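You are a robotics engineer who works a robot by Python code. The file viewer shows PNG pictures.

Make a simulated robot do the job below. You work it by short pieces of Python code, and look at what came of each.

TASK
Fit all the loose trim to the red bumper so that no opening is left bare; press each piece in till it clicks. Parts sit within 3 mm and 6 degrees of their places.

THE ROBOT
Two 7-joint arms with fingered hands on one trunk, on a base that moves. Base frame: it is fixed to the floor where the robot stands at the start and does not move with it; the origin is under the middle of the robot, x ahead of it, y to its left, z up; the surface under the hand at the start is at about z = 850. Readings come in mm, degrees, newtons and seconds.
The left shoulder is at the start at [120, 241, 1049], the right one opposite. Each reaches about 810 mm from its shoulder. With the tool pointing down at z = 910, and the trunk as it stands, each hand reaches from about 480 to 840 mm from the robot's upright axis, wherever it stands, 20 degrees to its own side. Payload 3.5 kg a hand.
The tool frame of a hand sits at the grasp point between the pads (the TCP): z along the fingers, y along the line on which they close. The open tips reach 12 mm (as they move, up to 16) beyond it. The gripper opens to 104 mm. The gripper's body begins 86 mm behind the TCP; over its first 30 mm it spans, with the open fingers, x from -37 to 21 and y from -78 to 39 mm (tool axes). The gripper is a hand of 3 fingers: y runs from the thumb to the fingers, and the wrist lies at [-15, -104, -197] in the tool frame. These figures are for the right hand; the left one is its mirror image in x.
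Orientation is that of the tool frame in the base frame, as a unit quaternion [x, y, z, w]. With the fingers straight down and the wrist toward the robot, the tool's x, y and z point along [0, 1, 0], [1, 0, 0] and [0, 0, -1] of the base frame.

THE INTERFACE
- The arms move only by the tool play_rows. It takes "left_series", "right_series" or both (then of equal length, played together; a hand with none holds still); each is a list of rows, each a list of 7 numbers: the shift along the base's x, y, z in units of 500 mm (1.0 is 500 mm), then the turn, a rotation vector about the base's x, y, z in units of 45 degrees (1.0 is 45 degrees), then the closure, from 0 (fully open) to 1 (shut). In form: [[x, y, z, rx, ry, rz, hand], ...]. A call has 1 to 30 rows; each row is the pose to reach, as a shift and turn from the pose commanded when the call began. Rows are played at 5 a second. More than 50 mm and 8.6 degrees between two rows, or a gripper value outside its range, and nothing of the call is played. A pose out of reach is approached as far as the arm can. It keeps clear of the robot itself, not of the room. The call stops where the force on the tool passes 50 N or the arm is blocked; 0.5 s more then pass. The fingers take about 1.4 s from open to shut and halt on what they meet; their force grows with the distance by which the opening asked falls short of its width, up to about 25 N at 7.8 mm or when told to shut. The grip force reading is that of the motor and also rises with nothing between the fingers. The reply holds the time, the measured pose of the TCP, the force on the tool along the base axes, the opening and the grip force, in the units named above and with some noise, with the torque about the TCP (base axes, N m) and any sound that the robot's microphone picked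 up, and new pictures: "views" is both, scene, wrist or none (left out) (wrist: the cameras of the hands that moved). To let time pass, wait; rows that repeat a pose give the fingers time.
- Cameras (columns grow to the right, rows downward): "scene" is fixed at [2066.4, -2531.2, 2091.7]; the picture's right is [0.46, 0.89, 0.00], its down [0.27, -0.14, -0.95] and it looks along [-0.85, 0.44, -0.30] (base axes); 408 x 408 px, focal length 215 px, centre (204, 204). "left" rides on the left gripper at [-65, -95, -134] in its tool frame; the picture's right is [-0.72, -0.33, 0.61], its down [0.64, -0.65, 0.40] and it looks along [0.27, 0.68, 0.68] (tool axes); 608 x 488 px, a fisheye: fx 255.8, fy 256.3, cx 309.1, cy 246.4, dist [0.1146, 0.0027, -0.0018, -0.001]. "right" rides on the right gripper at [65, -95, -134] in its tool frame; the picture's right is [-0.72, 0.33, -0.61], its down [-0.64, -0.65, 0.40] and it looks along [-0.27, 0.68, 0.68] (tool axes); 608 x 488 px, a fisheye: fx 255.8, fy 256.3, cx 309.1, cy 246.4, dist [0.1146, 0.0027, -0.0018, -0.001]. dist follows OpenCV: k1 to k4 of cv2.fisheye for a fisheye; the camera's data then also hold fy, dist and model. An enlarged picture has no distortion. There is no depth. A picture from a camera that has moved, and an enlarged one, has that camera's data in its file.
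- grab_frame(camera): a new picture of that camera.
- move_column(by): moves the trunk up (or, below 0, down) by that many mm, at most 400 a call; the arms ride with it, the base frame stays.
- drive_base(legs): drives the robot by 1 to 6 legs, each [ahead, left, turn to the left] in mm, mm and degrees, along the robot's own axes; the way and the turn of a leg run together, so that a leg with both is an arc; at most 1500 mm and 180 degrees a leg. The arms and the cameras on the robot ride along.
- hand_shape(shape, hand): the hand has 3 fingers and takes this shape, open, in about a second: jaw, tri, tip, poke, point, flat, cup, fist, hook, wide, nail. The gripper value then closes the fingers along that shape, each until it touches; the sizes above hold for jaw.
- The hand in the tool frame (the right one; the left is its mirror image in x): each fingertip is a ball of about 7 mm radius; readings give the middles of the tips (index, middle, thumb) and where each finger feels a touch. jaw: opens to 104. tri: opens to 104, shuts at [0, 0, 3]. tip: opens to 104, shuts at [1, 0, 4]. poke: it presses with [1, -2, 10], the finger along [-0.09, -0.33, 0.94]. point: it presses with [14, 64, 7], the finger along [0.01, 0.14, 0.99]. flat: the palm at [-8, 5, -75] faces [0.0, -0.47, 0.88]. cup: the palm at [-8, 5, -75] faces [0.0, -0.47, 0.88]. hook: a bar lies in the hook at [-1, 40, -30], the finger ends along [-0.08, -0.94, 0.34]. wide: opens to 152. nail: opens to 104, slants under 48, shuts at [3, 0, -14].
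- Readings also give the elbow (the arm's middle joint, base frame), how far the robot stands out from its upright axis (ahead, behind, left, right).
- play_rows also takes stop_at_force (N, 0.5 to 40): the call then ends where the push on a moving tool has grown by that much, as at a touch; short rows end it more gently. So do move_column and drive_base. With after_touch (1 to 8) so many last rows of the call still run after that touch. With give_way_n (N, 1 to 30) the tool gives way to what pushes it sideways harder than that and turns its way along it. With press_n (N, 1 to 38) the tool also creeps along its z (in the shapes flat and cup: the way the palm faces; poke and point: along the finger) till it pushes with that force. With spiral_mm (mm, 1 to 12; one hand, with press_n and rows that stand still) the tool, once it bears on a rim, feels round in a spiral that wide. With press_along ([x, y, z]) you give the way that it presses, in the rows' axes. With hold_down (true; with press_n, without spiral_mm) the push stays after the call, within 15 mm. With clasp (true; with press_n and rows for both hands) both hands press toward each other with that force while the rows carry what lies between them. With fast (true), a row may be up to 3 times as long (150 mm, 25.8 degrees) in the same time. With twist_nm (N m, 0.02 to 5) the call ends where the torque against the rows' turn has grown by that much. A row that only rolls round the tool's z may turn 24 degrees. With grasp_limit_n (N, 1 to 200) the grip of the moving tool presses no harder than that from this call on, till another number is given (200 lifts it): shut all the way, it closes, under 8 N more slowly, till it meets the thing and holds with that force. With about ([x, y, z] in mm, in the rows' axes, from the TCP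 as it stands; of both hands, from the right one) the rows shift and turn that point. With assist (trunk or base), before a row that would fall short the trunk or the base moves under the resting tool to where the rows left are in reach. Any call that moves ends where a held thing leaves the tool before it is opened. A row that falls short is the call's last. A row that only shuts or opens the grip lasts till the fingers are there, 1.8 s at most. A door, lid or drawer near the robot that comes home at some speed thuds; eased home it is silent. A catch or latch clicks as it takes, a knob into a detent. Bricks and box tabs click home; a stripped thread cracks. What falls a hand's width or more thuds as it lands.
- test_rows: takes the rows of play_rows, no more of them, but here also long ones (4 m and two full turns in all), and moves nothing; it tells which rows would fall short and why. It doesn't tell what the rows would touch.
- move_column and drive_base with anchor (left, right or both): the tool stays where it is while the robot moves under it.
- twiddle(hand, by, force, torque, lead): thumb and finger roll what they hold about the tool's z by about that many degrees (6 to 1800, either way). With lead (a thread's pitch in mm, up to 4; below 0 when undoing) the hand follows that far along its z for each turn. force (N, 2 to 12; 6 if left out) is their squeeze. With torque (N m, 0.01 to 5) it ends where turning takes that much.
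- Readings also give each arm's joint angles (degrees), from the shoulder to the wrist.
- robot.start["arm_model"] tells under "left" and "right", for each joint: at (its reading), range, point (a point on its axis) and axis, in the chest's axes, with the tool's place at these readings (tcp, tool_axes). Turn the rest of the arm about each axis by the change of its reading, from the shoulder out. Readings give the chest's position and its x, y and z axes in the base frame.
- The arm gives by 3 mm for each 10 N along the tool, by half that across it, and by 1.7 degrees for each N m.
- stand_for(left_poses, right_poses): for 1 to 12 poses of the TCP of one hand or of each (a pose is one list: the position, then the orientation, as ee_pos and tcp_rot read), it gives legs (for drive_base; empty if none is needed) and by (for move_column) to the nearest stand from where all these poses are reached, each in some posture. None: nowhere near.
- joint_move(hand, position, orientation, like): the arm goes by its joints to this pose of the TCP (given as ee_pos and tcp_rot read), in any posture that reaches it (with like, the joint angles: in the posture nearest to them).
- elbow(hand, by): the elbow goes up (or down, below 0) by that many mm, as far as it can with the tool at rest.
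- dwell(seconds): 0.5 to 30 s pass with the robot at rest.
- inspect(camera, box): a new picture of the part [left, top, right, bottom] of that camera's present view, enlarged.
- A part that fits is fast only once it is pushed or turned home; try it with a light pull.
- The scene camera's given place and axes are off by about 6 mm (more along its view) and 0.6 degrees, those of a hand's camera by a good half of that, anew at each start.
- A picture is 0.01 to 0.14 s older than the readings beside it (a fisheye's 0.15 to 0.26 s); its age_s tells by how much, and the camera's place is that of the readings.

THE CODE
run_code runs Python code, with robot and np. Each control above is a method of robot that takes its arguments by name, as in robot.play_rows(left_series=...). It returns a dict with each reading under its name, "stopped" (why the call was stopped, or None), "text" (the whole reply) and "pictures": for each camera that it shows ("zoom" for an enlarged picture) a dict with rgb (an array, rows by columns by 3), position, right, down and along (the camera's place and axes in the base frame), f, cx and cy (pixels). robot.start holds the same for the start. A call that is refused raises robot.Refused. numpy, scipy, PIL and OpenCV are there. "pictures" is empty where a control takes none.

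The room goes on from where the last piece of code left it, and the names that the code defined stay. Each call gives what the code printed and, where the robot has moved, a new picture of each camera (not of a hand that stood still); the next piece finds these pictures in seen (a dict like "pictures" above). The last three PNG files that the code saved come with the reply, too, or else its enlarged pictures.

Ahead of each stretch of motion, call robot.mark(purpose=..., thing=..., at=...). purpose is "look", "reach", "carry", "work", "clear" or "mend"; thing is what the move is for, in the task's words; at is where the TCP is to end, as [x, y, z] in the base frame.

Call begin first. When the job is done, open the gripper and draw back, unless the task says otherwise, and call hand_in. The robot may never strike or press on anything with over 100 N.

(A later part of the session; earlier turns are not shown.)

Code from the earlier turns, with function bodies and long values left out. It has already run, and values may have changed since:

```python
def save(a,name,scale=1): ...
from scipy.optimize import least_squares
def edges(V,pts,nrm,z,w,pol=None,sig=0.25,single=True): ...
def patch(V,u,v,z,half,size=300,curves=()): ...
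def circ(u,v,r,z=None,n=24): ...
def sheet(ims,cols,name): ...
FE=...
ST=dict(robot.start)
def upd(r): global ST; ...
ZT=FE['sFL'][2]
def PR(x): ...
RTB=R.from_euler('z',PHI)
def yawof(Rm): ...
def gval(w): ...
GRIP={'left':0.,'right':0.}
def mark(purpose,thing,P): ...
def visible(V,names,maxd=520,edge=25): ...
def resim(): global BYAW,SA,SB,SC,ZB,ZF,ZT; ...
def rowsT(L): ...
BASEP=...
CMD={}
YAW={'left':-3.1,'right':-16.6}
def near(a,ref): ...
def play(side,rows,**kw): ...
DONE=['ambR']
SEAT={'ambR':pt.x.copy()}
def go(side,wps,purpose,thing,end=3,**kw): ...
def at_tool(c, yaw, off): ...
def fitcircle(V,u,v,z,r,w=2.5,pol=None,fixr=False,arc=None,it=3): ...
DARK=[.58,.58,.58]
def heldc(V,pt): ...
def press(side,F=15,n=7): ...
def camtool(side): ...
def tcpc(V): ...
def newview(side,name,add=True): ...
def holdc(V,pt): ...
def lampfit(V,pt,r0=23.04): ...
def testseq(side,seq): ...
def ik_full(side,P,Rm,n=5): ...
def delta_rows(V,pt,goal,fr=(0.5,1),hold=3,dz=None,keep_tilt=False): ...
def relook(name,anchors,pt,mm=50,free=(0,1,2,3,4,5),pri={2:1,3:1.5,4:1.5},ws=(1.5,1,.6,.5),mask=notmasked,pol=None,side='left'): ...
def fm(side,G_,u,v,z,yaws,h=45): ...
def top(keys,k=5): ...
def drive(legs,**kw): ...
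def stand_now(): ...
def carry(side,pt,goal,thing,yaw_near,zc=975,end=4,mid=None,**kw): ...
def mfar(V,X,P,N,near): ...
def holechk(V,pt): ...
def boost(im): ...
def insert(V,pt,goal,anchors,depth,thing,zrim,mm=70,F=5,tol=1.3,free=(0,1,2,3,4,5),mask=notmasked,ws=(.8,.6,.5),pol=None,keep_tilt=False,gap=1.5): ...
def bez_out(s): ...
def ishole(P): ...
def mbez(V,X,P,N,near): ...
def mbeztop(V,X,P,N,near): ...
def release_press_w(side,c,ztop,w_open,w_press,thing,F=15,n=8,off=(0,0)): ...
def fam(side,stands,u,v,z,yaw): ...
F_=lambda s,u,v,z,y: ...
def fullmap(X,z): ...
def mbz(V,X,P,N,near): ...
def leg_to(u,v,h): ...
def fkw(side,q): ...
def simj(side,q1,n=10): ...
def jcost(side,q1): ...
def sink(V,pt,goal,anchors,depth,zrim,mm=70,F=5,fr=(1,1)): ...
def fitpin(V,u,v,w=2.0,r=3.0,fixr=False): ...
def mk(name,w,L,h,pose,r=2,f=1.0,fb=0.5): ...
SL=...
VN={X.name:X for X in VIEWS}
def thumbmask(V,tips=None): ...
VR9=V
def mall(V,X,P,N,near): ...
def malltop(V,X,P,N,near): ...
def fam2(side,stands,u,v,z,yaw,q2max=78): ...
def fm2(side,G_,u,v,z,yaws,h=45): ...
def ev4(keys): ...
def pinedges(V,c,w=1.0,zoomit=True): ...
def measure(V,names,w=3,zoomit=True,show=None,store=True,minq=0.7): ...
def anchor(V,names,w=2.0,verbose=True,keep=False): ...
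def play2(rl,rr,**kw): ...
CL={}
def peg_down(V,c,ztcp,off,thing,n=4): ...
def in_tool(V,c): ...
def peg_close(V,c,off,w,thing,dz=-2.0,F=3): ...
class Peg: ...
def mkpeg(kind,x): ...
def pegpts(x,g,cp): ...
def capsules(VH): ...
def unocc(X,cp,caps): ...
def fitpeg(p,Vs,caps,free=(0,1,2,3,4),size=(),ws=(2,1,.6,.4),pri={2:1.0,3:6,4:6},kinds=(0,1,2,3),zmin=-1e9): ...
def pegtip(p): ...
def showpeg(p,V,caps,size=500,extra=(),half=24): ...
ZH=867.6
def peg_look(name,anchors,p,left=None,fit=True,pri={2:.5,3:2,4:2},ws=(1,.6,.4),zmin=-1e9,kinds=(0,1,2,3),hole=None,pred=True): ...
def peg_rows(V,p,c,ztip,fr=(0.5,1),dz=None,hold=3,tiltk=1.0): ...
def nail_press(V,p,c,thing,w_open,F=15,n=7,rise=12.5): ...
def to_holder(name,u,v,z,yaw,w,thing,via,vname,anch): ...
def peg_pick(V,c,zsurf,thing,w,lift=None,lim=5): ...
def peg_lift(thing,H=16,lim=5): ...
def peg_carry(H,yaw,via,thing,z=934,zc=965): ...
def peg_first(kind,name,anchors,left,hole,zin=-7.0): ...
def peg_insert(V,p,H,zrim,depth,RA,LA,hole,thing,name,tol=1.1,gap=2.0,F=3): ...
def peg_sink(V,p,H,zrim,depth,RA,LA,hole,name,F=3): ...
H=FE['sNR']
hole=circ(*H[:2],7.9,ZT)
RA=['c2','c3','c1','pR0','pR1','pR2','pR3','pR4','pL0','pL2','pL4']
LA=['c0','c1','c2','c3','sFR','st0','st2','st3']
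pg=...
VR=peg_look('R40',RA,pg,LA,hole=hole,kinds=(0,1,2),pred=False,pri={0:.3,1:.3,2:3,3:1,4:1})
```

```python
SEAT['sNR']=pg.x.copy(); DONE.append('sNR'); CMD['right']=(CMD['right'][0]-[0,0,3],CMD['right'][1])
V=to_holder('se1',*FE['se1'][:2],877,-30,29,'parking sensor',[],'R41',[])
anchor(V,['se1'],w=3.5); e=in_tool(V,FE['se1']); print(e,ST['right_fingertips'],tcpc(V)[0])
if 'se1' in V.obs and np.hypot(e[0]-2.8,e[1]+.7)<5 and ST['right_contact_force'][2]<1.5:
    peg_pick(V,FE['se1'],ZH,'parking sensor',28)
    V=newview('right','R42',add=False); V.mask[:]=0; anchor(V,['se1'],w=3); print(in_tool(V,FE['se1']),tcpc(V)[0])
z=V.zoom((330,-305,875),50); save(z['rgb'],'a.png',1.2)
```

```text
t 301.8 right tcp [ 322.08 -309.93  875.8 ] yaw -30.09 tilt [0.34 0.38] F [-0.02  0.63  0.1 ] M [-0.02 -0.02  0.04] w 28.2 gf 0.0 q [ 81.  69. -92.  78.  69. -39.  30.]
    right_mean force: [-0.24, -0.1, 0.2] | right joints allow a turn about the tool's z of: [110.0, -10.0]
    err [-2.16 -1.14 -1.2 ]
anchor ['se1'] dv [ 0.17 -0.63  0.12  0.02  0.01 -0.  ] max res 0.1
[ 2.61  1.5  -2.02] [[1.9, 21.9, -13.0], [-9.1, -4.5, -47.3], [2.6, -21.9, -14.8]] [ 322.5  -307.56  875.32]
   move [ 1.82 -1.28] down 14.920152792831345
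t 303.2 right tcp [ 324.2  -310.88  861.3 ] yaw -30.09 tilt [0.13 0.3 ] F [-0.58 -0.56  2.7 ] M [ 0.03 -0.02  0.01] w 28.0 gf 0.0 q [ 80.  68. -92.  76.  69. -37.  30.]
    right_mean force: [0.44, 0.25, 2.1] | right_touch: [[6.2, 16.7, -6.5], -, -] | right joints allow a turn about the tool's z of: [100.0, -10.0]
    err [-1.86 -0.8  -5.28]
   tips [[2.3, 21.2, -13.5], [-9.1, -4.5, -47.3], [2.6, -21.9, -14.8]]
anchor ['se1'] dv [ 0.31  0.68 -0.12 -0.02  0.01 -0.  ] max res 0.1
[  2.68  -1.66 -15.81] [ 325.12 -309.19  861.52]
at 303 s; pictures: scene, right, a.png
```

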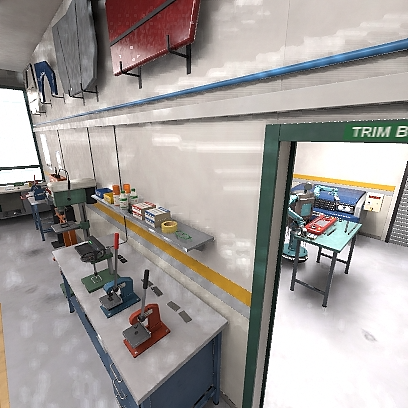

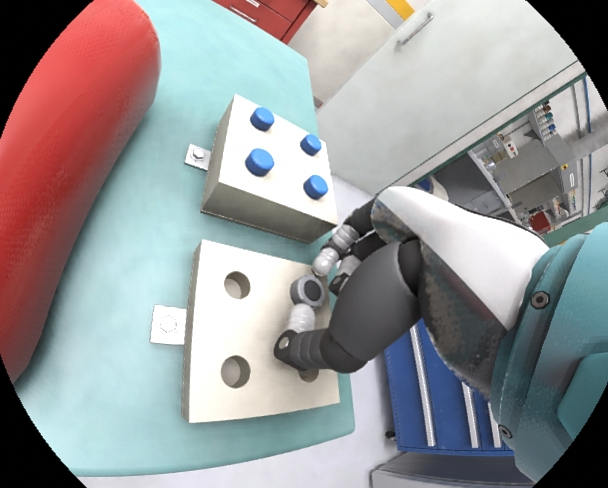

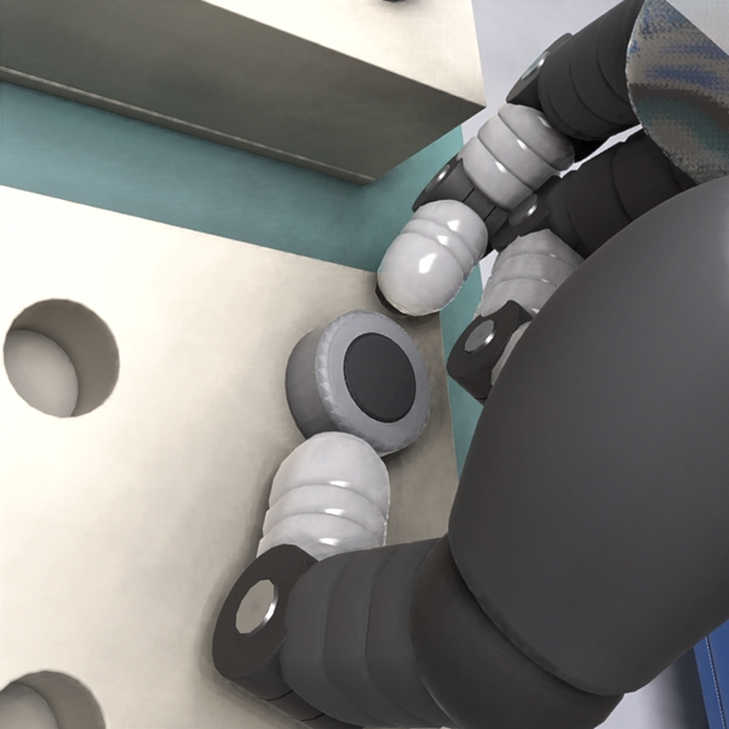

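```python
VN['R42']=V
for i in range(4): V.zoom((*CL[i].x[:2],891),16)
H=FE['sFR']; hole=circ(*H[:2],7.9,ZT); RA=['c2','c3','c1','pR0','pR1','pR2','pR3','pR4','pL0','pL2','pL4','st3']; LA=['c0','c1','c2','c3','st0','st2','st3']
if peg_lift('parking sensor'):
    peg_carry(H,-5,[],'parking sensor')
    VR,pg=peg_first('se','R43',RA,LA,hole,zin=-6.3); print('off',np.array(H[:3])-pegtip(pg))
```

```text
t 304.7 right tcp [ 324.88 -308.58  860.7 ] yaw -30.09 tilt [0.23 0.34] F [ 0.03 -0.95  2.2 ] M [-0.   -0.07  0.02] w 17.3 gf 4.6 q [ 80.  68. -92.  76.  69. -37.  30.]
    right_mean force: [0.58, -0.36, 3.36] | right_touch: [[3.2, 10.8, -10.8], -, [1.6, -13.3, -14.0]] | right joints allow a turn about the tool's z of: [100.0, -10.0]
    err [ 0.69  2.3  -0.6 ]
   tips [[3.1, 13.5, -15.0], [-8.9, -4.2, -51.6], [2.7, -18.2, -15.0]]
t 305.7 right tcp [ 324.36 -308.94  874.8 ] yaw -30.09 tilt [0.23 0.34] F [ 0.51 -0.05 -0.7 ] M [ 0.02  0.01 -0.06] w 16.8 gf 4.8 q [ 81.  68. -91.  77.  70. -39.  30.]
    right_touch: [[2.6, 9.3, -13.3], -, [2.1, -11.4, -14.0]] | right joints allow a turn about the tool's z of: [110.0, -10.0]
    err [-0.53 -0.36 -1.9 ]
   held True
t 309.2 right tcp [434.01 -12.51 932.7 ] yaw -4.99 tilt [0.09 0.48] F [-0.72 -0.31  0.  ] M [0.01 0.04 0.  ] w 16.8 gf 5.4 q [ 88.  46. -90. 102.  55. -58.  50.]
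    right_mean force: [0.05, -0.08, -0.29] | right_touch: [[2.2, 9.1, -12.3], -, [2.2, -12.9, -14.6]] | right joints allow a turn about the tool's z of: [140.0, -110.0]
    err [ 0.57  0.73 -1.3 ]
anchor ['st3', 'pR0', 'pR1', 'pR2', 'pR3', 'pR4'] dv [ 0.18  0.23 -1.15 -0.   -0.05  0.  ] max res 1.2
anchor ['c0', 'c1', 'c2', 'c3', 'st0', 'st2', 'st3'] dv [-0.36 -0.74 -0.87  0.03  0.01  0.04] max res 0.5
se [432.73 -10.6  939.3   -0.08   1.58   0.  ] {} tip [432.45 -10.61 929.31] inl ['37/42', '33/54', '124/124', '0/0']
se [432.77 -10.63 939.3   -0.32   1.38   0.  ] {} tip [432.52 -10.69 929.3 ] inl ['42/42', '41/54', '124/124', '38/57']
   in tool [ 2.55 -0.84 -6.08]
off [ 1.14  0.03 -7.62]
at 309 s; pictures: scene, right, a.png
```

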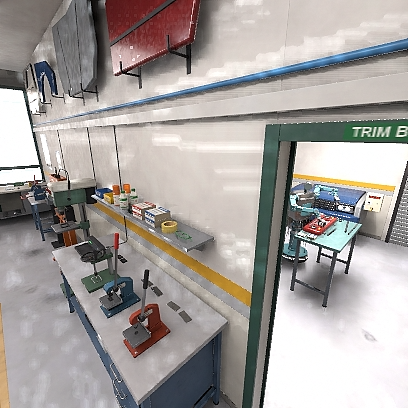

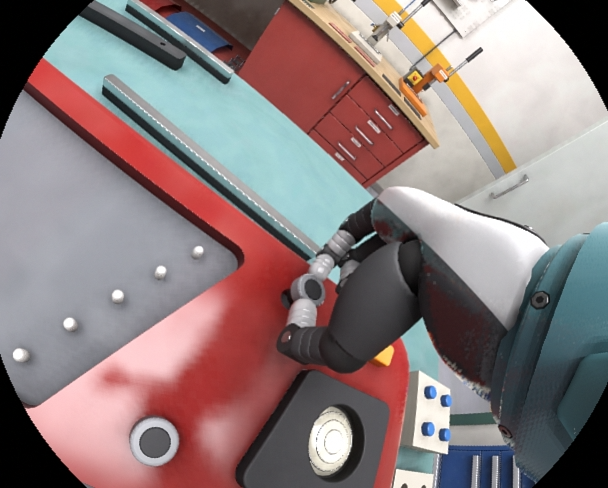

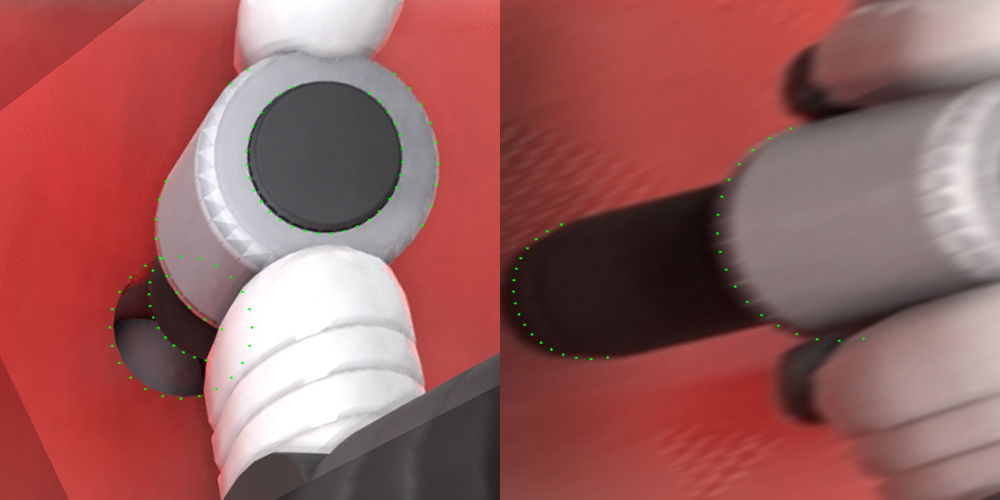

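```python
c=fitcircle(VR,H[0],H[1],ZT,7.9,1.0,pol=DARK,fixr=True,arc=(70,185)); print(c,np.array(c[:2])-H[:2])
VN['R43']=VR; measure(VR,['pR0','pR1','pR2','pR3','pR4'],zoomit=False,store=False)
H2=[c[0],c[1],ZT,7.9]; hole=circ(*H2[:2],7.9,ZT)
VR,r=peg_insert(VR,pg,H2,ZT,7.8,RA,LA,hole,'parking sensor','R44')
```

```text
(np.float64(433.91076664236124), np.float64(-11.096279364354983), 7.9, 0.006237156632840524, 0.6896551724137931) [ 0.24 -0.44]
R43p pR0 [ 0.08 -0.01]
R43p pR1 [-0.03 -0.22]
R43p pR2 [-0.13 -0.12]
R43p pR3 [-0.   0.1]
R43p pR4 [0.11 0.21]
in hand [ 2.55 -0.84 -6.08] yaw 5.14
   delta [ 1.29 -0.43 -5.62] [ 0.32 -1.38  0.  ]
t 310.5 right tcp [434.58 -13.41 927.6 ] yaw -5.15 tilt [ 0.42 -1.24] F [-0.24  0.59 -0.2 ] M [0.02 0.03 0.  ] w 16.8 gf 5.1 q [ 86.  47. -90. 102.  53. -56.  51.]
    right_mean force: [0.18, -0.2, 0.14] | right_touch: [[1.6, 8.5, -12.3], -, [1.2, -12.9, -14.6]] | right joints allow a turn about the tool's z of: [150.0, -110.0]
    err [-0.15  0.26 -0.78]
anchor ['st3', 'pR1', 'pR2', 'pR3', 'pR4'] dv [ 0.33  0.42 -0.52 -0.02 -0.01  0.04] max res 1.3
   pred [433.83 -11.43 933.81   0.03  -0.1   -0.02] tip [433.84 -11.42 923.81]
anchor ['c0', 'c1', 'c2', 'c3', 'st0', 'st2', 'st3'] dv [-0.41 -0.76 -0.99  0.03 -0.    0.03] max res 0.5
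se [433.94 -11.53 933.66   0.03  -0.19  -0.02] {} tip [433.98 -11.52 923.66] inl ['39/41', '35/55', '122/124', '36/57']
off [-0.07  0.43 -1.98]
in hand [ 2.44 -0.72 -5.93] yaw 5.14
   delta [-0.07  0.43  0.  ] [0. 0. 0.]
t 312.5 right tcp [434.56 -13.83 918.3 ] yaw -5.15 tilt [ 0.45 -1.08] F [ 2.82 -0.    0.  ] M [0.01 0.02 0.04] w 16.8 gf 5.0 q [ 85.  47. -90. 102.  51. -56.  51.]
    right_mean force: [2.05, 0.64, 0.31] | right_touch: [[2.0, 8.7, -11.5], -, [2.0, -12.9, -15.2]] | right joints allow a turn about the tool's z of: [150.0, -110.0]
    err [-0.1  -0.58 -0.3 ]
anchor ['st3', 'pR1', 'pR2', 'pR3', 'pR4'] dv [ 1.02  0.13 -0.34 -0.02 -0.   -0.01] max res 0.8
   pred [433.33 -11.6  923.57   0.2   -0.12  -0.02] tip [433.35 -11.57 913.57]
anchor ['c0', 'c1', 'c2', 'c3', 'st0', 'st2', 'st3'] dv [-0.38 -0.7  -1.1   0.03 -0.01  0.03] max res 0.5
se [432.97 -11.08 924.21   1.55   0.63  -0.02] {} tip [432.86 -10.81 914.21] inl ['36/42', '24/55', '122/128', '0/0']
off [ 1.05 -0.29  7.47]
at 313 s; pictures: scene, right, a.png
```

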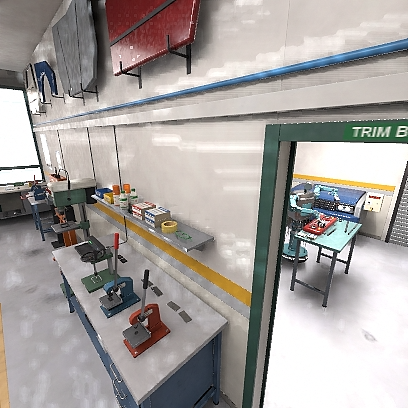

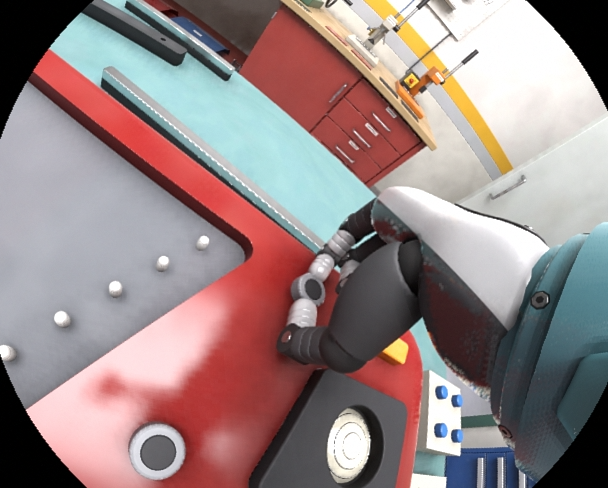

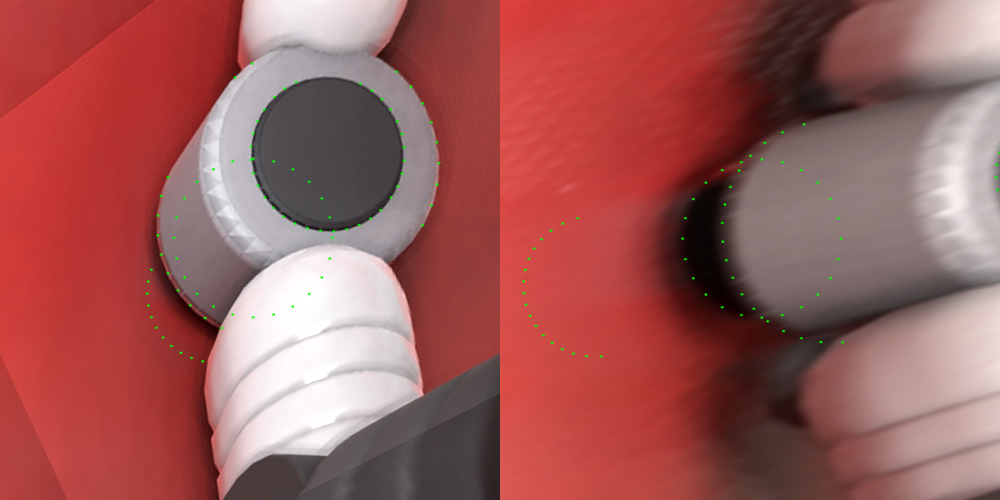

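```python
r=nail_press(VR,pg,H2,'parking sensor',28)
pg.x=np.array([*H2[:2],ZT,0,0,0]); VR=peg_look('R45',RA,pg,LA,hole=hole,kinds=(0,1,2),pred=False,pri={0:.3,1:.3,2:3,3:1,4:1})
```

```text
t 316.2 right tcp [433.58 -14.68 930.8 ] yaw -4.99 tilt [ 0.36 -1.14] F [ 0.57 -0.17 -0.2 ] M [-0.   -0.01  0.01] w 0.2 gf 22.8 q [ 86.  47. -89. 102.  53. -57.  50.]
    right joints allow a turn about the tool's z of: [150.0, -110.0]
    err [-1.6  -1.52 -0.3 ]
   tips [[4.2, 5.1, -13.0], [-9.1, -3.5, -46.3], [2.0, -7.4, -14.0]]
t 317.7 right tcp [435.64 -14.77 924.3 ] yaw -5.15 tilt [ 0.49 -1.74] F [-4.54 -1.57 12.5 ] M [ 0.05 -0.08  0.05] w 0.2 gf 25.1 q [ 85.  47. -89. 102.  52. -56.  51.]
    right_mean force: [-2.15, -1.99, 10.58] | right joints allow a turn about the tool's z of: [150.0, -110.0] | heard: snap
    err [ 0.46 -1.61 -6.8 ]
   tips [[2.9, 3.1, -14.5], [-7.8, -2.7, -59.5], [1.8, -6.7, -15.7]]
anchor ['st3', 'pR1', 'pR2', 'pR3', 'pR4'] dv [ 0.81  0.4  -0.07  0.   -0.    0.02] max res 1.2
anchor ['c0', 'c1', 'c2', 'c3', 'st0', 'st2', 'st3'] dv [-0.28 -0.13 -0.92 -0.04  0.09 -0.05] max res 0.5
se [434.03 -11.28 921.78  -0.88  -0.23   0.  ] {} tip [434.07 -11.43 911.78] inl ['10/16', '43/61', '49/55', '0/0']
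at 318 s; pictures: scene, right, a.png
```

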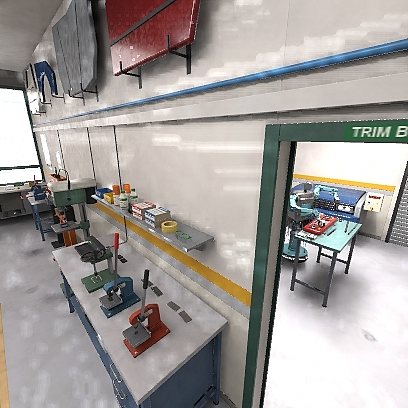

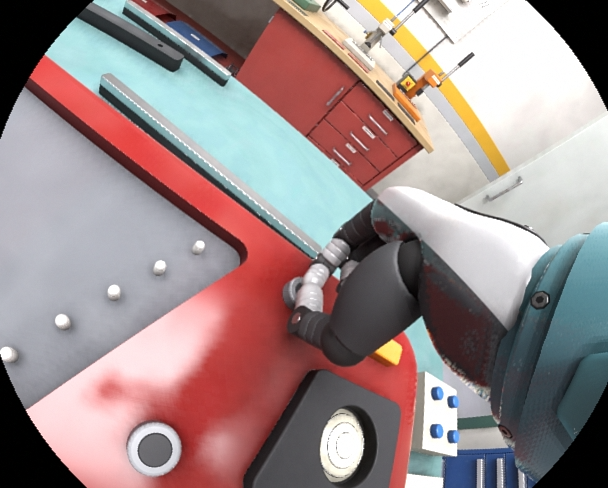

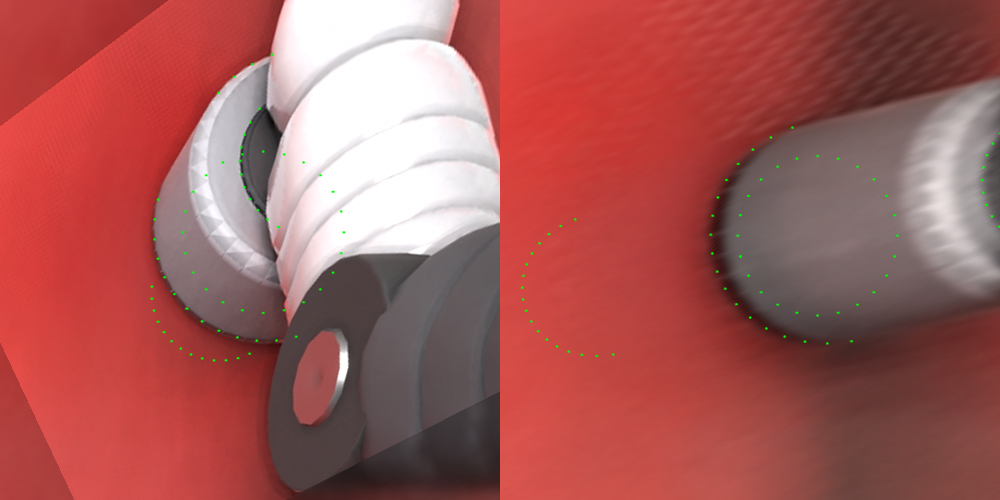

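```python
SEAT['sFR']=pg.x.copy(); DONE.append('sFR'); CMD['right']=(CMD['right'][0]-[0,0,3],CMD['right'][1])
SG=dict(W=13.9,h=22.0,zb=12.0,f=1.3,fb=0.4,r=4.0)
class Slat: pass
def mkslat(n,L,x,g=None):
    p=Slat(); p.name=n; p.x=np.array(x,float); p.g=dict(g or SG); p.g['L']=L; p.h=p.g['h']; return p
def slat_out(g):
    W,L,r=g['W'],g['L'],g['r']; P=[];N=[];Wt=[]
    for s in (1,-1):
        for t in np.linspace(-1,1,41): P.append((s*W/2,t*(L/2-r)));N.append((s,0));Wt.append(0)
        for t in np.linspace(-1,1,9): P.append((t*(W/2-r),s*L/2));N.append((0,s));Wt.append(1)
        for s2 in (1,-1):
            for a in np.radians([15,30,45,60,75]): n=np.array([s2*np.cos(a),s*np.sin(a)]); P.append(np.array([s2*(W/2-r),s*(L/2-r)])+n*r);N.append(n);Wt.append(1)
    return np.array(P),np.array(N,float),np.array(Wt)
def slatpts(x,g,cp):
    P,N,End=slat_out(g); Rm=PR(x); c=Rm.T@(cp-x[:3]); s=((c[:2]-P)*N).sum(1); nr=s>0
    z0=np.where(nr,g['fb'],g['h']-g['f']); f=np.where(nr,g['fb'],g['f']); dz=c[2]-z0; L=np.hypot(s,dz)
    X1=np.c_[P+N*(f*(dz/L-1))[:,None],z0-f*s/L]; X2=np.c_[P,np.full(len(P),g['zb'])]
    X=np.vstack([X1,X2])@Rm.T+x[:3]; ok=np.r_[np.abs(s)>8,(s>20)&(g['zb']>0)]; kd=np.r_[np.where(nr,1,0),np.full(len(P),2)]
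    return X,ok,kd,np.tile(N,(2,1))@Rm[:2,:2].T,np.tile(End,2)
def handcaps(VH,shape='jaw'):
    P,Rm=tcpc(VH); t=VH.tips; T=lambda a:P+Rm.apply(np.array(a,float)*[1 if VH.cam=='right' else -1,1,1]); U=lambda a:P+Rm.apply(a)
    c=[(U(t[2]),U(t[2]+[0,-14,-20]),9.5),(U(t[2]+[0,-14,-20]),T([0,-50,-75]),15),(U(t[0]),U(t[0]+[0,14,-25]),8.5),(U(t[1]),U(t[1]+[0,14,-25]),8.5),(U(t[0]+[0,14,-25]),T([6,30,-70]),10),(U(t[1]+[0,14,-25]),T([-11,30,-70]),10)]
    return c
def fitslat(p,Vs,caps=(),free=(0,1,2,3,5),size=(),ws=(2,1,.6,.4),pri={2:1.0,3:2},kinds=(0,1,2),vis=None,verbose=True):
    x=p.x.copy(); g=dict(p.g); x0=x.copy(); pri={k:v for k,v in pri.items() if k in free}
    for w in ws:
        ob=[]
        for V in Vs:
            cp=V.pos(); X,ok,kd,n,End=slatpts(x,g,cp); ok=ok&np.isin(kd,kinds)&mall(V,X,0,0,0)&(unocc(X,cp,caps) if caps else True)
            if vis: ok&=vis(V,X,kd)
            E=np.zeros((len(X),2)); m=np.zeros(len(X))
            for k,pol in ((0,None),(1,DARK),(2,[-.58]*3)):
                i=ok&(kd==k)
                if i.any(): E[i],m[i]=edges(V,X[i,:2],n[i],X[i,2],w if k or g['zb']==0 else min(w,.6),pol=pol,single=False,sig=.2)
            ok&=m>8
            if w>1.1 and g['zb']>0: ok&=(kd>0)|(End>0)
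            E=np.c_[E,X[:,2]]; mm=np.cross(E-cp,np.c_[-n[:,1],n[:,0],0*n[:,0]]); mm/=np.linalg.norm(mm,axis=1)[:,None]+1e-9
            ob.append((cp,mm*np.where((kd==0)&(g['zb']>0),.5,1)[:,None],ok,kd,End))
        def un(y):
            x2=x.copy(); x2[list(free)]=y[:len(free)]; g2=dict(g); g2.update(dict(zip(size,y[len(free):]))); return x2,g2
        def f(y):
            x2,g2=un(y); return np.concatenate([(o[1]*(slatpts(x2,g2,o[0])[0]-o[0])).sum(1)[o[2]] for o in ob]+[np.full(25,(x2[i]-x0[i])/s*.04) for i,s in pri.items()])
        s=least_squares(f,np.r_[x[list(free)],[g[a] for a in size]],loss='cauchy',f_scale=max(.12,w*.25)); x,g=un(s.x)
    p.x=x; p.g=g; kd=np.concatenate([o[3][o[2]]+3*o[4][o[2]] for o in ob]); e=np.abs(s.fun[:len(kd)])
    if verbose: print(p.name,x,{k:round(float(g[k]),2) for k in size},'inl',['%d/%d'%((e[kd==k]<.15).sum(),(kd==k).sum()) for k in range(6)])
    return x
def slatzoom(V,p,ks=(1,.5,0,-.5,-1),mm=30):
    e=PR(p.x)[:,1]*(p.g['L']/2-6)
    for k in ks: V.zoom(p.x[:3]+k*e+[0,0,p.h/2],mm if abs(k)==1 else mm*1.4)
def showslat(p,V,caps=(),ks=(1,0,-1),size=400,half=24,extra=()):
    X,ok,kd,n,End=slatpts(p.x,p.g,V.pos()); ok&=mall(V,X,0,0,0)&(unocc(X,V.pos(),caps) if caps else True); e=PR(p.x)[:,1]*(p.g['L']/2-10)
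    return [patch(V,*(p.x[:3]+k*e+[0,0,p.h/2]),half,size,[X[ok]]+list(extra)) for k in ks]
SLT={n:mkslat(n,SL[n].vs[0,1]*2,SL[n].x) for n in 'ABCDE'}
p=SLT['A']; p.x[0]+=1.2; V43=VN['R43']; VR.mask=thumbmask(VR); slatzoom(VR,p,ks=(1,.5,0)); VR9.obs={}; anchor(VR9,['st3'])
Vs=[VR9,VR,VN['L0'],VN['R0']]
fitslat(p,Vs,free=(0,1,5),ws=(2,1)); fitslat(p,Vs,free=(0,1,2,5),size=('W','L','h','zb'),ws=(1,.6,.4),pri={2:.3})
sheet(showslat(p,VR9)+showslat(p,VR,ks=(1,.5,0))+showslat(p,VN['L0']),3,'a.png')
```

```text
anchor ['st3'] dv [-0.07 -0.02 -0.05  0.   -0.    0.  ] max res 0.0
A [542.82 103.72 849.84   0.     0.    -2.18] {} inl ['52/164', '29/141', '92/163', '50/105', '4/30', '19/31']
A [542.85 103.14 849.19   0.     0.    -2.17] {'W': 13.91, 'L': 304.13, 'h': 21.74, 'zb': 12.93} inl ['156/164', '111/137', '138/163', '92/108', '29/30', '23/31']
at 318 s; pictures: a.png
```

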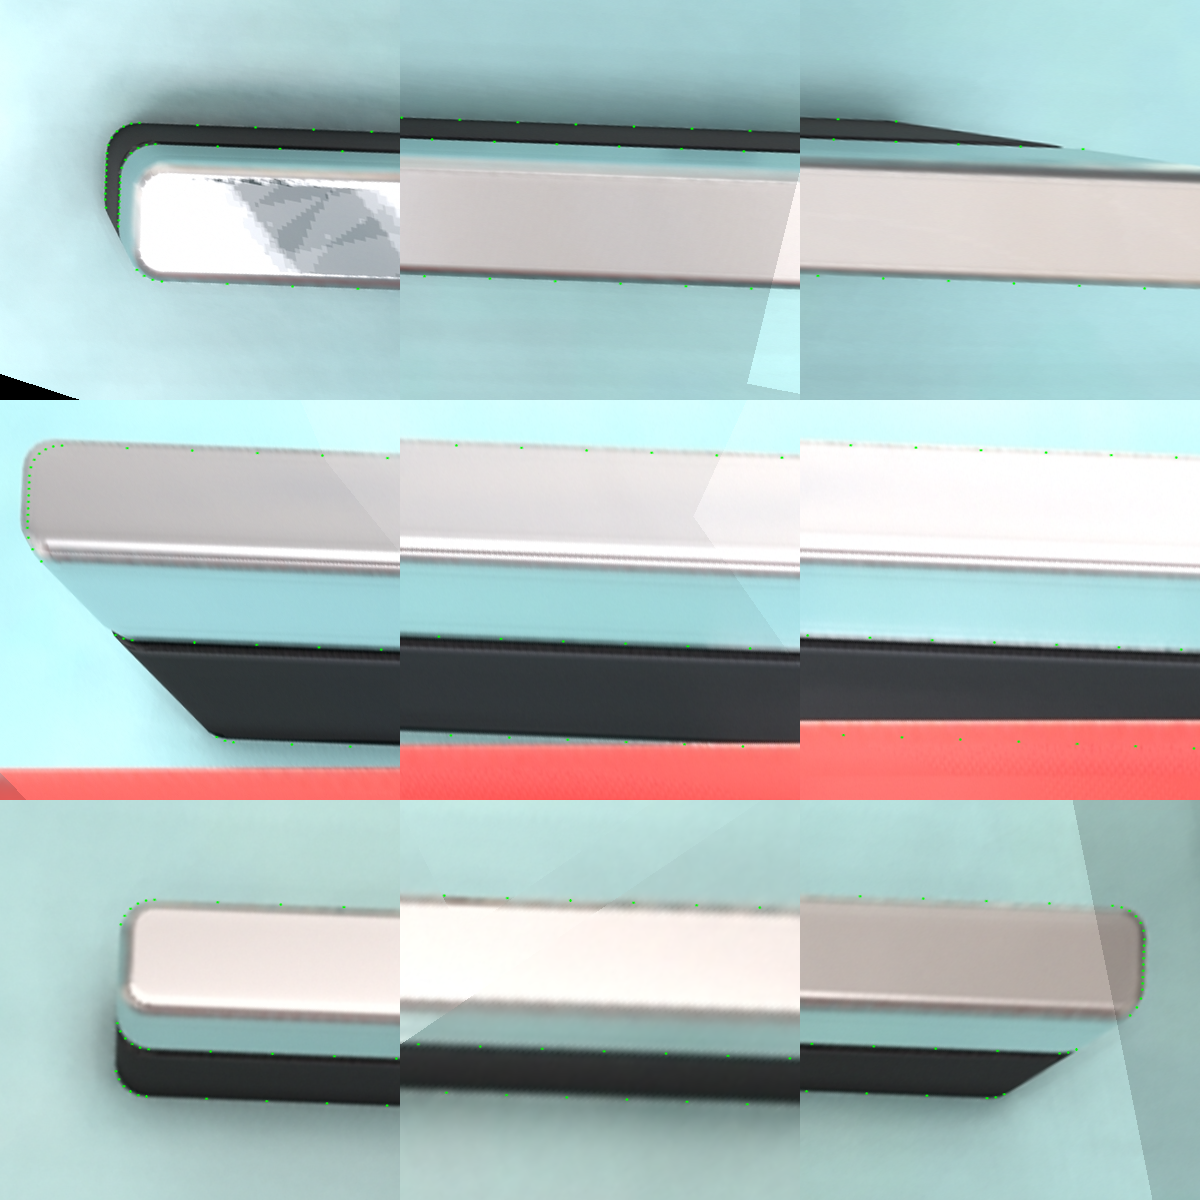

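```python
SG.update(h=21.8,zb=12.9); ZB=849.5
for n,L in zip('AEDCB',(304.0,281.8,259.6,237.5,215.3)): SLT[n].g=dict(SG,L=L); SLT[n].h=21.8; SLT[n].x[2]=ZB
p=SLT['A']; c=at_tool(p.x,-2.2,(-1,0)); P0=CMD['right'][0]
go('right',[(P0[0],P0[1],975,-5),(c[0],c[1],975,-2.2)],'reach','grille slat',end=0,w=40,gfrom=0.3,gto=1)
r=upd(robot.hand_shape(shape='jaw',hand='right')); GRIP['right']=0
go('right',[(c[0],c[1],896,-2.2)],'reach','grille slat',end=4,w=32,gfrom=0,gto=0.6,acc=9)
V=newview('right','R46'); anchor(V,visible(V,['st3','st2','pR4','pL4','pL3','pR3'])); caps=handcaps(V); slatzoom(V,p); print(tcpc(V)[0],ST['right_fingertips'])
fitslat(p,[V],caps,free=(0,1,5),ws=(2,1,.6,.4)); sheet(showslat(p,V,caps),3,'a.png'); print(in_tool(V,p.x))
```

```text
t 319.8 right tcp [539.63 104.8  972.8 ] yaw -2.31 tilt [-0.47  0.65] F [0.31 0.33 0.2 ] M [-0.    0.03  0.04] w 40.4 gf 0.0 q [ 92.  17. -87.  76.  59. -64.  46.]
    right joints allow a turn about the tool's z of: [80.0, -70.0]
    err [-3.26  0.66 -2.2 ]
t 323.3 right tcp [541.5  104.77 891.3 ] yaw -2.31 tilt [-0.49  0.49] F [-0.57 -0.87  0.4 ] M [-0.01  0.01  0.02] w 31.0 gf 0.0 q [ 84.  16. -90.  71.  52. -56.  48.]
    right_mean force: [-0.05, -0.05, -0.04] | right joints allow a turn about the tool's z of: [70.0, -60.0]
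    err [-1.39  0.63 -4.7 ]
anchor ['st3', 'st2'] dv [ 0.1   0.06  0.39 -0.01  0.05 -0.05] max res 0.3
[540.76 105.35 892.31] [[5.8, 22.1, 3.9], [-10.2, 22.7, 3.8], [-0.5, -23.4, 2.6]]
A [542.91 103.15 849.5    0.     0.    -2.17] {} inl ['22/22', '22/22', '21/22', '27/27', '3/3', '2/2']
[-1.7   2.61 42.8 ]
at 323 s; pictures: scene, right, a.png
```

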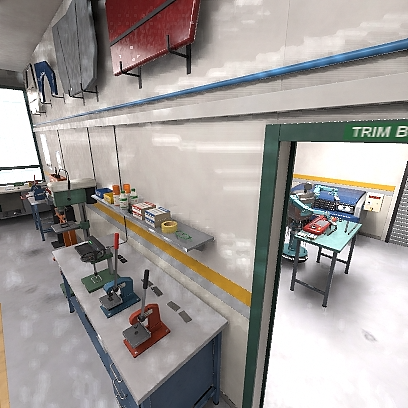

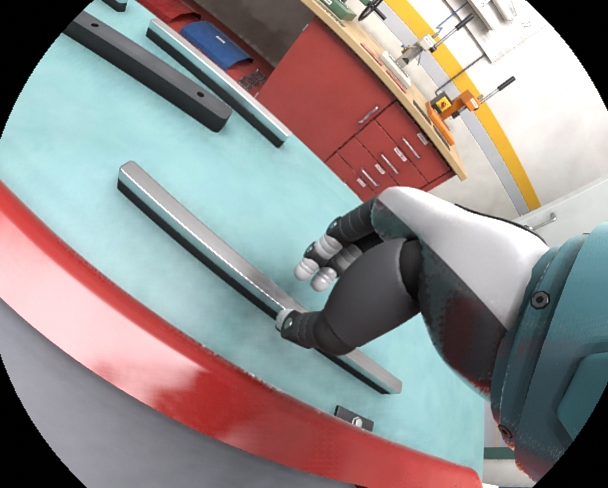

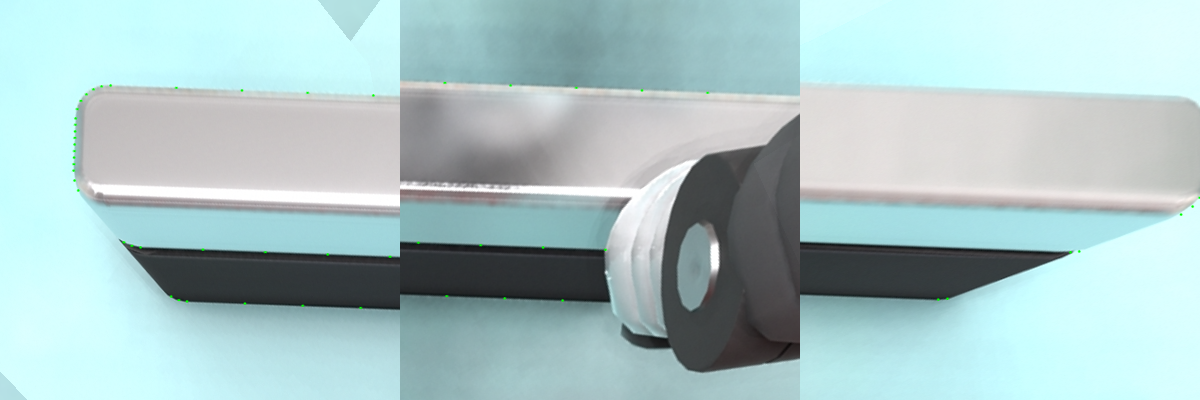

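```python
m=V.full['rgb'].copy(); m[V.mask>0]//=2; save(m,'b.png'); print(BASEP)
def slat_down(V,p,dz,w,thing,off=None,n=4):
    side=V.cam; off=off or ((-1,0) if side=='right' else (1,0)); P,Rm=tcpc(V); y=near(yawof(Rm),YAW[side]); yaw=near(p.x[5],y); c=at_tool(p.x,yaw,off); zt=p.x[2]+p.h+dz; d=np.r_[c,zt]-P; L=[]; w0=104*(1-GRIP[side])
    for i in range(n):
        k=(1-np.cos(np.pi*(i+1)/n))/2; kl=min(1,k*2.2); L.append((d[0]*kl,d[1]*kl,d[2]*k,(yaw-y)*kl,w0+(w-w0)*k))
    mark('reach',thing,np.r_[c,zt]); print('   move',d); return play(side,rowsT(L+[L[-1]]*3))
def slat_close(V,p,dz,w,off=None):
    side=V.cam; off=off or ((-1,0) if side=='right' else (1,0)); P,Rm=tcpc(V); y=near(yawof(Rm),YAW[side]); yaw=near(p.x[5],y); c=at_tool(p.x,yaw,off); d=np.r_[c,p.x[2]+p.h+dz]-P; w0=104*(1-GRIP[side]); print('   move',d,yaw-y)
    e=(*d,yaw-y); r=play(side,rowsT([(*e,w0),(*e,w+9)]+[(*e,w)]*4)); print('   tips',ST[side+'_fingertips']); return r
slat_down(V,p,0,26,'grille slat')
V=newview('right','R47',add=False); anchor(V,['st3','st2']); caps=handcaps(V)[:1]; slatzoom(V,p); fitslat(p,[V],caps,free=(0,1,5),ws=(1,.6,.4)); print(in_tool(V,p.x))
slat_close(V,p,-0.5,6.5)
V=newview('right','R48',add=False); anchor(V,['st3','st2']); caps=handcaps(V)[:1]; slatzoom(V,p); fitslat(p,[V],caps,free=(0,1,5),ws=(2,1,.6,.4)); holdc(V,p); sheet(showslat(p,V,caps),3,'a.png')
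```

```text
[[  0. 200.]
 [150. 195.]
 [235. 178.]
 [252. 222.]
 [277. 255.]
 [297. 282.]
 [303. 305.]
 [295. 342.]
 [255. 342.]
 [205. 302.]
 [125. 400.]
 [  0. 488.]]
   move [  2.18  -1.2  -21.01]
t 324.9 right tcp [542.08 102.51 871.7 ] yaw -2.31 tilt [-0.47  0.65] F [-0.11  0.34  1.1 ] M [ 0.    0.01 -0.01] w 25.1 gf 0.0 q [ 82.  15. -90.  68.  51. -53.  47.]
    right_mean force: [-0.09, 0.15, 0.18] | right joints allow a turn about the tool's z of: [70.0, -60.0]
    err [-1.6  -1.06  1.41]
anchor ['st3', 'st2'] dv [-1.62  0.59 -0.68  0.01 -0.07 -0.09] max res 0.2
A [543.46 103.2  849.5    0.     0.    -2.08] {} inl ['28/33', '32/33', '32/33', '34/34', '3/3', '1/2']
[-0.04  0.74 22.21]
   move [ 0.53  0.73 -0.91] -0.01683549037639054
t 327.2 right tcp [543.31 104.54 870.8 ] yaw -2.31 tilt [-0.49  0.49] F [-0.82 -1.01  0.9 ] M [ 0.02 -0.04 -0.01] w 11.3 gf 15.2 q [ 82.  14. -90.  68.  51. -54.  47.]
    right_mean force: [0.16, -0.03, 0.17] | right_touch: [[5.2, 6.5, 2.9], [-11.2, 6.0, 3.1], [-0.4, -6.9, 2.3]] | right joints allow a turn about the tool's z of: [70.0, -60.0]
    err [-0.9   0.25  1.42]
   tips [[5.6, 10.7, 4.6], [-11.5, 12.1, 3.5], [-0.2, -11.7, 1.7]]
anchor ['st3', 'st2'] dv [-0.61 -0.11 -0.26  0.02  0.   -0.08] max res 0.3
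A [544.79 102.8  849.5    0.     0.    -1.46] {} inl ['29/32', '0/32', '32/33', '34/34', '0/2', '2/3']
in hand [-1.52  1.01 22.19] yaw 0.64
at 327 s; pictures: scene, right, b.png, a.png
```

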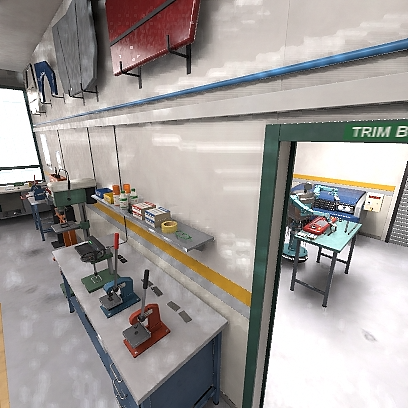

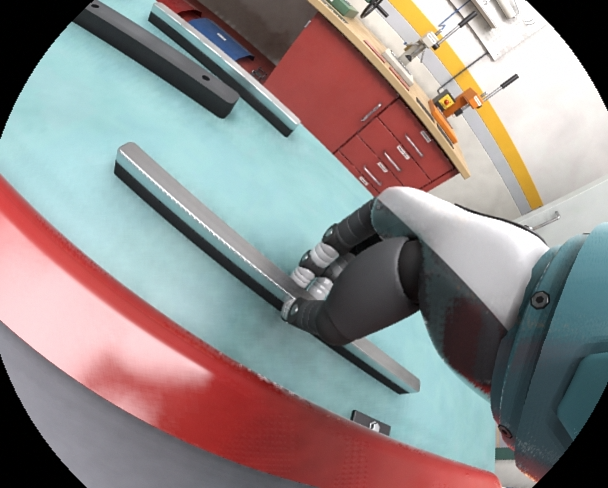

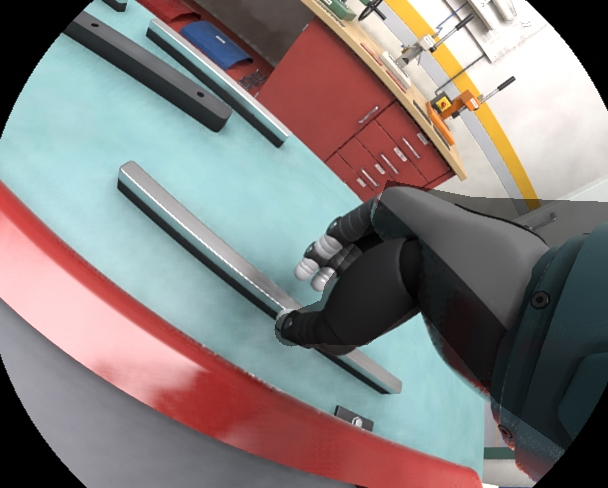

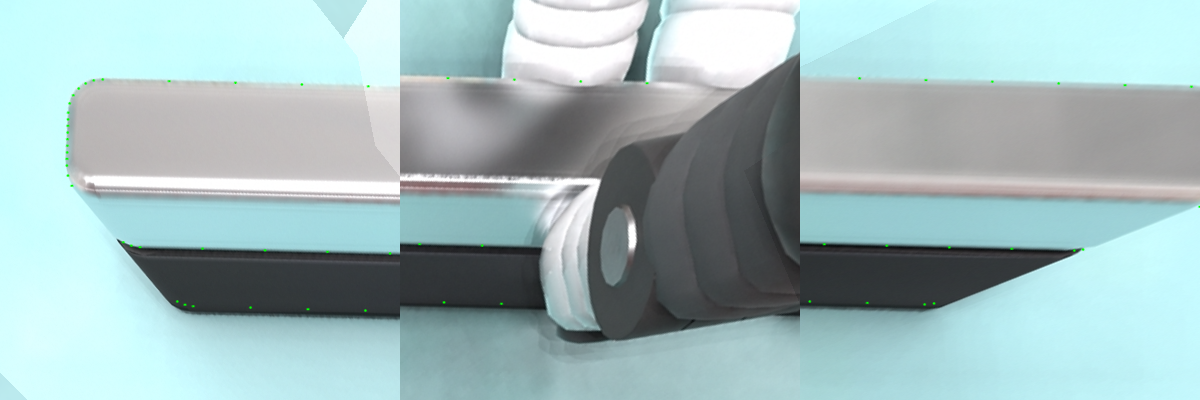

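```python
fitslat(p,[V],caps,free=(0,1,4,5),ws=(2,1,.6,.4))
def rowsR(L): return [[float(a) for a in np.r_[RTB.apply(np.array(d[:3],float))/500,RTB.apply(np.array(d[3:6],float))/45,gval(d[6])]] for d in L]
mark('reach','grille slat',(543,104,868.5))
e=(-0.5,0,-2.6,0.4,-3.0,0)
r=play('right',rowsR([(0,0,0,0,0,0,20),(*e,20),(*e,20),(*e,14)]+[(*e,7)]*4)); print(ST['right_fingertips'])
V=newview('right','R49',add=False); anchor(V,['st3','st2']); caps=handcaps(V)[:1]; slatzoom(V,p); p.x[4]=0; fitslat(p,[V],caps,free=(0,1,4,5),ws=(2.5,1.5,1,.6,.4)); holdc(V,p); sheet(showslat(p,V,caps),3,'a.png')
```

```text
A [543.74 102.98 849.5    0.     3.77  -1.5 ] {} inl ['29/32', '31/36', '32/33', '34/34', '3/4', '2/2']
t 330.7 right tcp [544.22 103.75 869.1 ] yaw -2.22 tilt [ 0.02 -2.38] F [0.66 1.16 0.4 ] M [ 0.   -0.02  0.02] w 12.2 gf 18.0 q [ 82.  16. -92.  72.  47. -51.  52.]
    right_mean force: [-0.17, -0.15, 0.01] | right_touch: [[5.7, 7.2, 3.5], [-10.8, 7.8, 2.9], [1.3, -6.0, 2.4]] | right joints allow a turn about the tool's z of: [70.0, -60.0]
    err [ 0.52 -0.54  2.32]
[[5.7, 12.3, 3.5], [-11.2, 13.3, 3.1], [1.6, -10.8, 2.5]]
anchor ['st3', 'st2'] dv [-0.09  0.44 -0.61  0.04  0.01 -0.13] max res 0.6
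A [544.79 103.6  849.5    0.     2.55  -3.44] {} inl ['31/32', '29/37', '32/33', '33/34', '4/4', '0/2']
in hand [-1.2   0.35 19.42] yaw -1.34
at 331 s; pictures: scene, right, a.png
```

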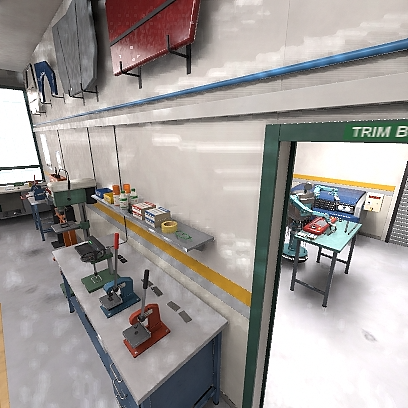

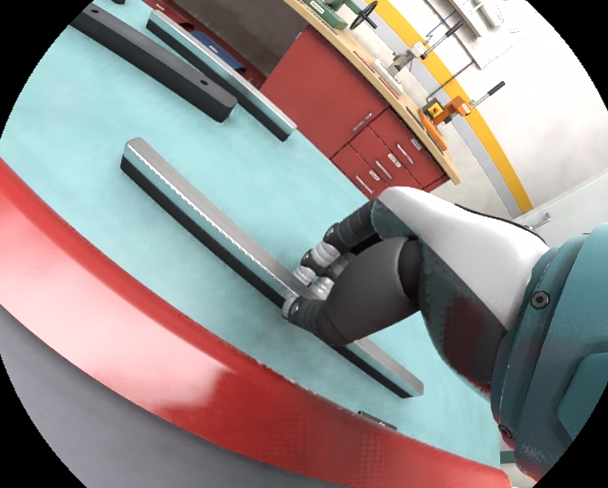

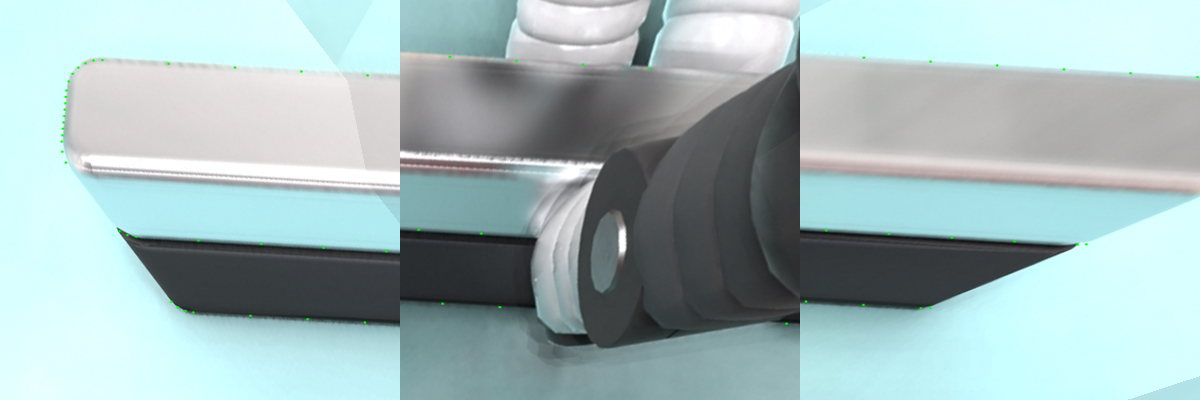

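```python
def slat_goal(i,z):
    a=np.array(FE['pL%d'%i][:2]); b=np.array(FE['pR%d'%i][:2]); d=a-b; return [*((a+b)/2),z,0,0,np.degrees(np.arctan2(-d[0],d[1]))]
def pinsU(i): return [circ(*FE['p%s%d'%(s,i)][:2],3.17,ZF) for s in 'LR']
def slat_off(p,i):
    o=[]
    for s,k in (('L',1),('R',-1)):
        a=np.array(FE['p%s%d'%(s,i)][:2]); hs=np.linalg.norm(np.array(FE['pL%d'%i][:2])-FE['pR%d'%i][:2])/2; q=p.x[:3]+PR(p.x)@[0,k*hs,0]; o.append(np.r_[a-q[:2],q[2]-ZF])
    print('   pin-hole L',o[0],'R',o[1],'roll %.1f'%p.x[4]); return np.array(o)
def slat_look(side,name,p,A1,A2=None,ws=(1.5,1,.6,.4),pri={2:.7,3:1.0,4:1.5},free=(0,1,2,3,4,5),vis=None,kinds=(0,1,2),pred=True,extra=()):
    V=newview(side,name,add=False); anchor(V,visible(V,A1)); caps=handcaps(V)
    if pred: print('   pred',heldc(V,p))
    slatzoom(V,p); Vs=[V]
    if A2:
        o='left' if side=='right' else 'right'; W_=newview(o,name+'o',add=False); W_.own=False; anchor(W_,visible(W_,A2,maxd=900)); slatzoom(W_,p,ks=(1,.5,0,-.5,-1),mm=34); Vs.append(W_); V.other=W_
    V.caps=caps[:1]+caps[2:4]
    if free: fitslat(p,Vs,V.caps,free=free,ws=ws,pri=pri,vis=vis,kinds=kinds)
    sheet(sum([showslat(p,X,V.caps,half=28,extra=extra) for X in Vs],[]),3,'a.png'); return V
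goal=slat_goal(4,ZF+19); print(goal)
carry('right',p,goal,'grille slat',0,zc=975); print(ST['right_fingertips'])
RA=['c1','c2','c3','pL0','pL1','pL2','pL3','pR0','pR1','pR2','pR3','st2','st3']; LA=['c0','c1','c2','st0','st2','st3','pL0','pL2']
V=slat_look('right','R50',p,RA,LA,ws=(3,2,1,.6,.4),pri={2:1.5,3:2,4:3},extra=pinsU(4)); slat_off(p,4)
```

```text
[np.float64(427.11), np.float64(197.275), 928.6796288234362, 0, 0, np.float64(0.2113231968909827)]
to [425.03 198.34 947.99] 1.548464676648103 [ 0.23 -5.05]
t 333.7 right tcp [426.06 197.09 949.8 ] yaw 1.72 tilt [ 0.29 -4.69] F [ 0.71 -0.42 -1.  ] M [0.03 0.   0.02] w 12.4 gf 17.6 q [ 88.  22. -91. 112.  40. -75.  74.]
    right_mean force: [-0.03, -0.09, -0.45] | right_touch: [[4.9, 8.1, 2.8], [-10.7, 8.0, 3.5], [1.1, -6.1, 3.0]] | right joints allow a turn about the tool's z of: [120.0, -200.0]
    err [ 1.04 -1.25  1.81]
[[6.4, 12.2, 2.5], [-10.6, 11.2, 3.2], [0.0, -11.8, 2.5]]
anchor ['st2', 'st3', 'pL0', 'pL1', 'pL2', 'pL3', 'pR1', 'pR2', 'pR3'] dv [-0.06  0.12 -0.98  0.08  0.09 -0.05] max res 0.7
   pred [427.33 196.44 929.93  -0.11   0.21   0.37]
anchor ['c0', 'c1', 'c2', 'st0', 'st2', 'st3', 'pL0', 'pL2'] dv [ 0.38  0.21 -0.16 -0.04  0.03  0.11] max res 0.5
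A [427.64 195.88 929.88  -0.56  -1.73   0.9 ] {} inl ['62/62', '56/57', '51/52', '35/35', '21/21', '6/20']
   pin-hole L [ 1.11  1.42 18.77] R [-2.17  1.37 21.62] roll -1.7
at 334 s; pictures: scene, right, a.png
```

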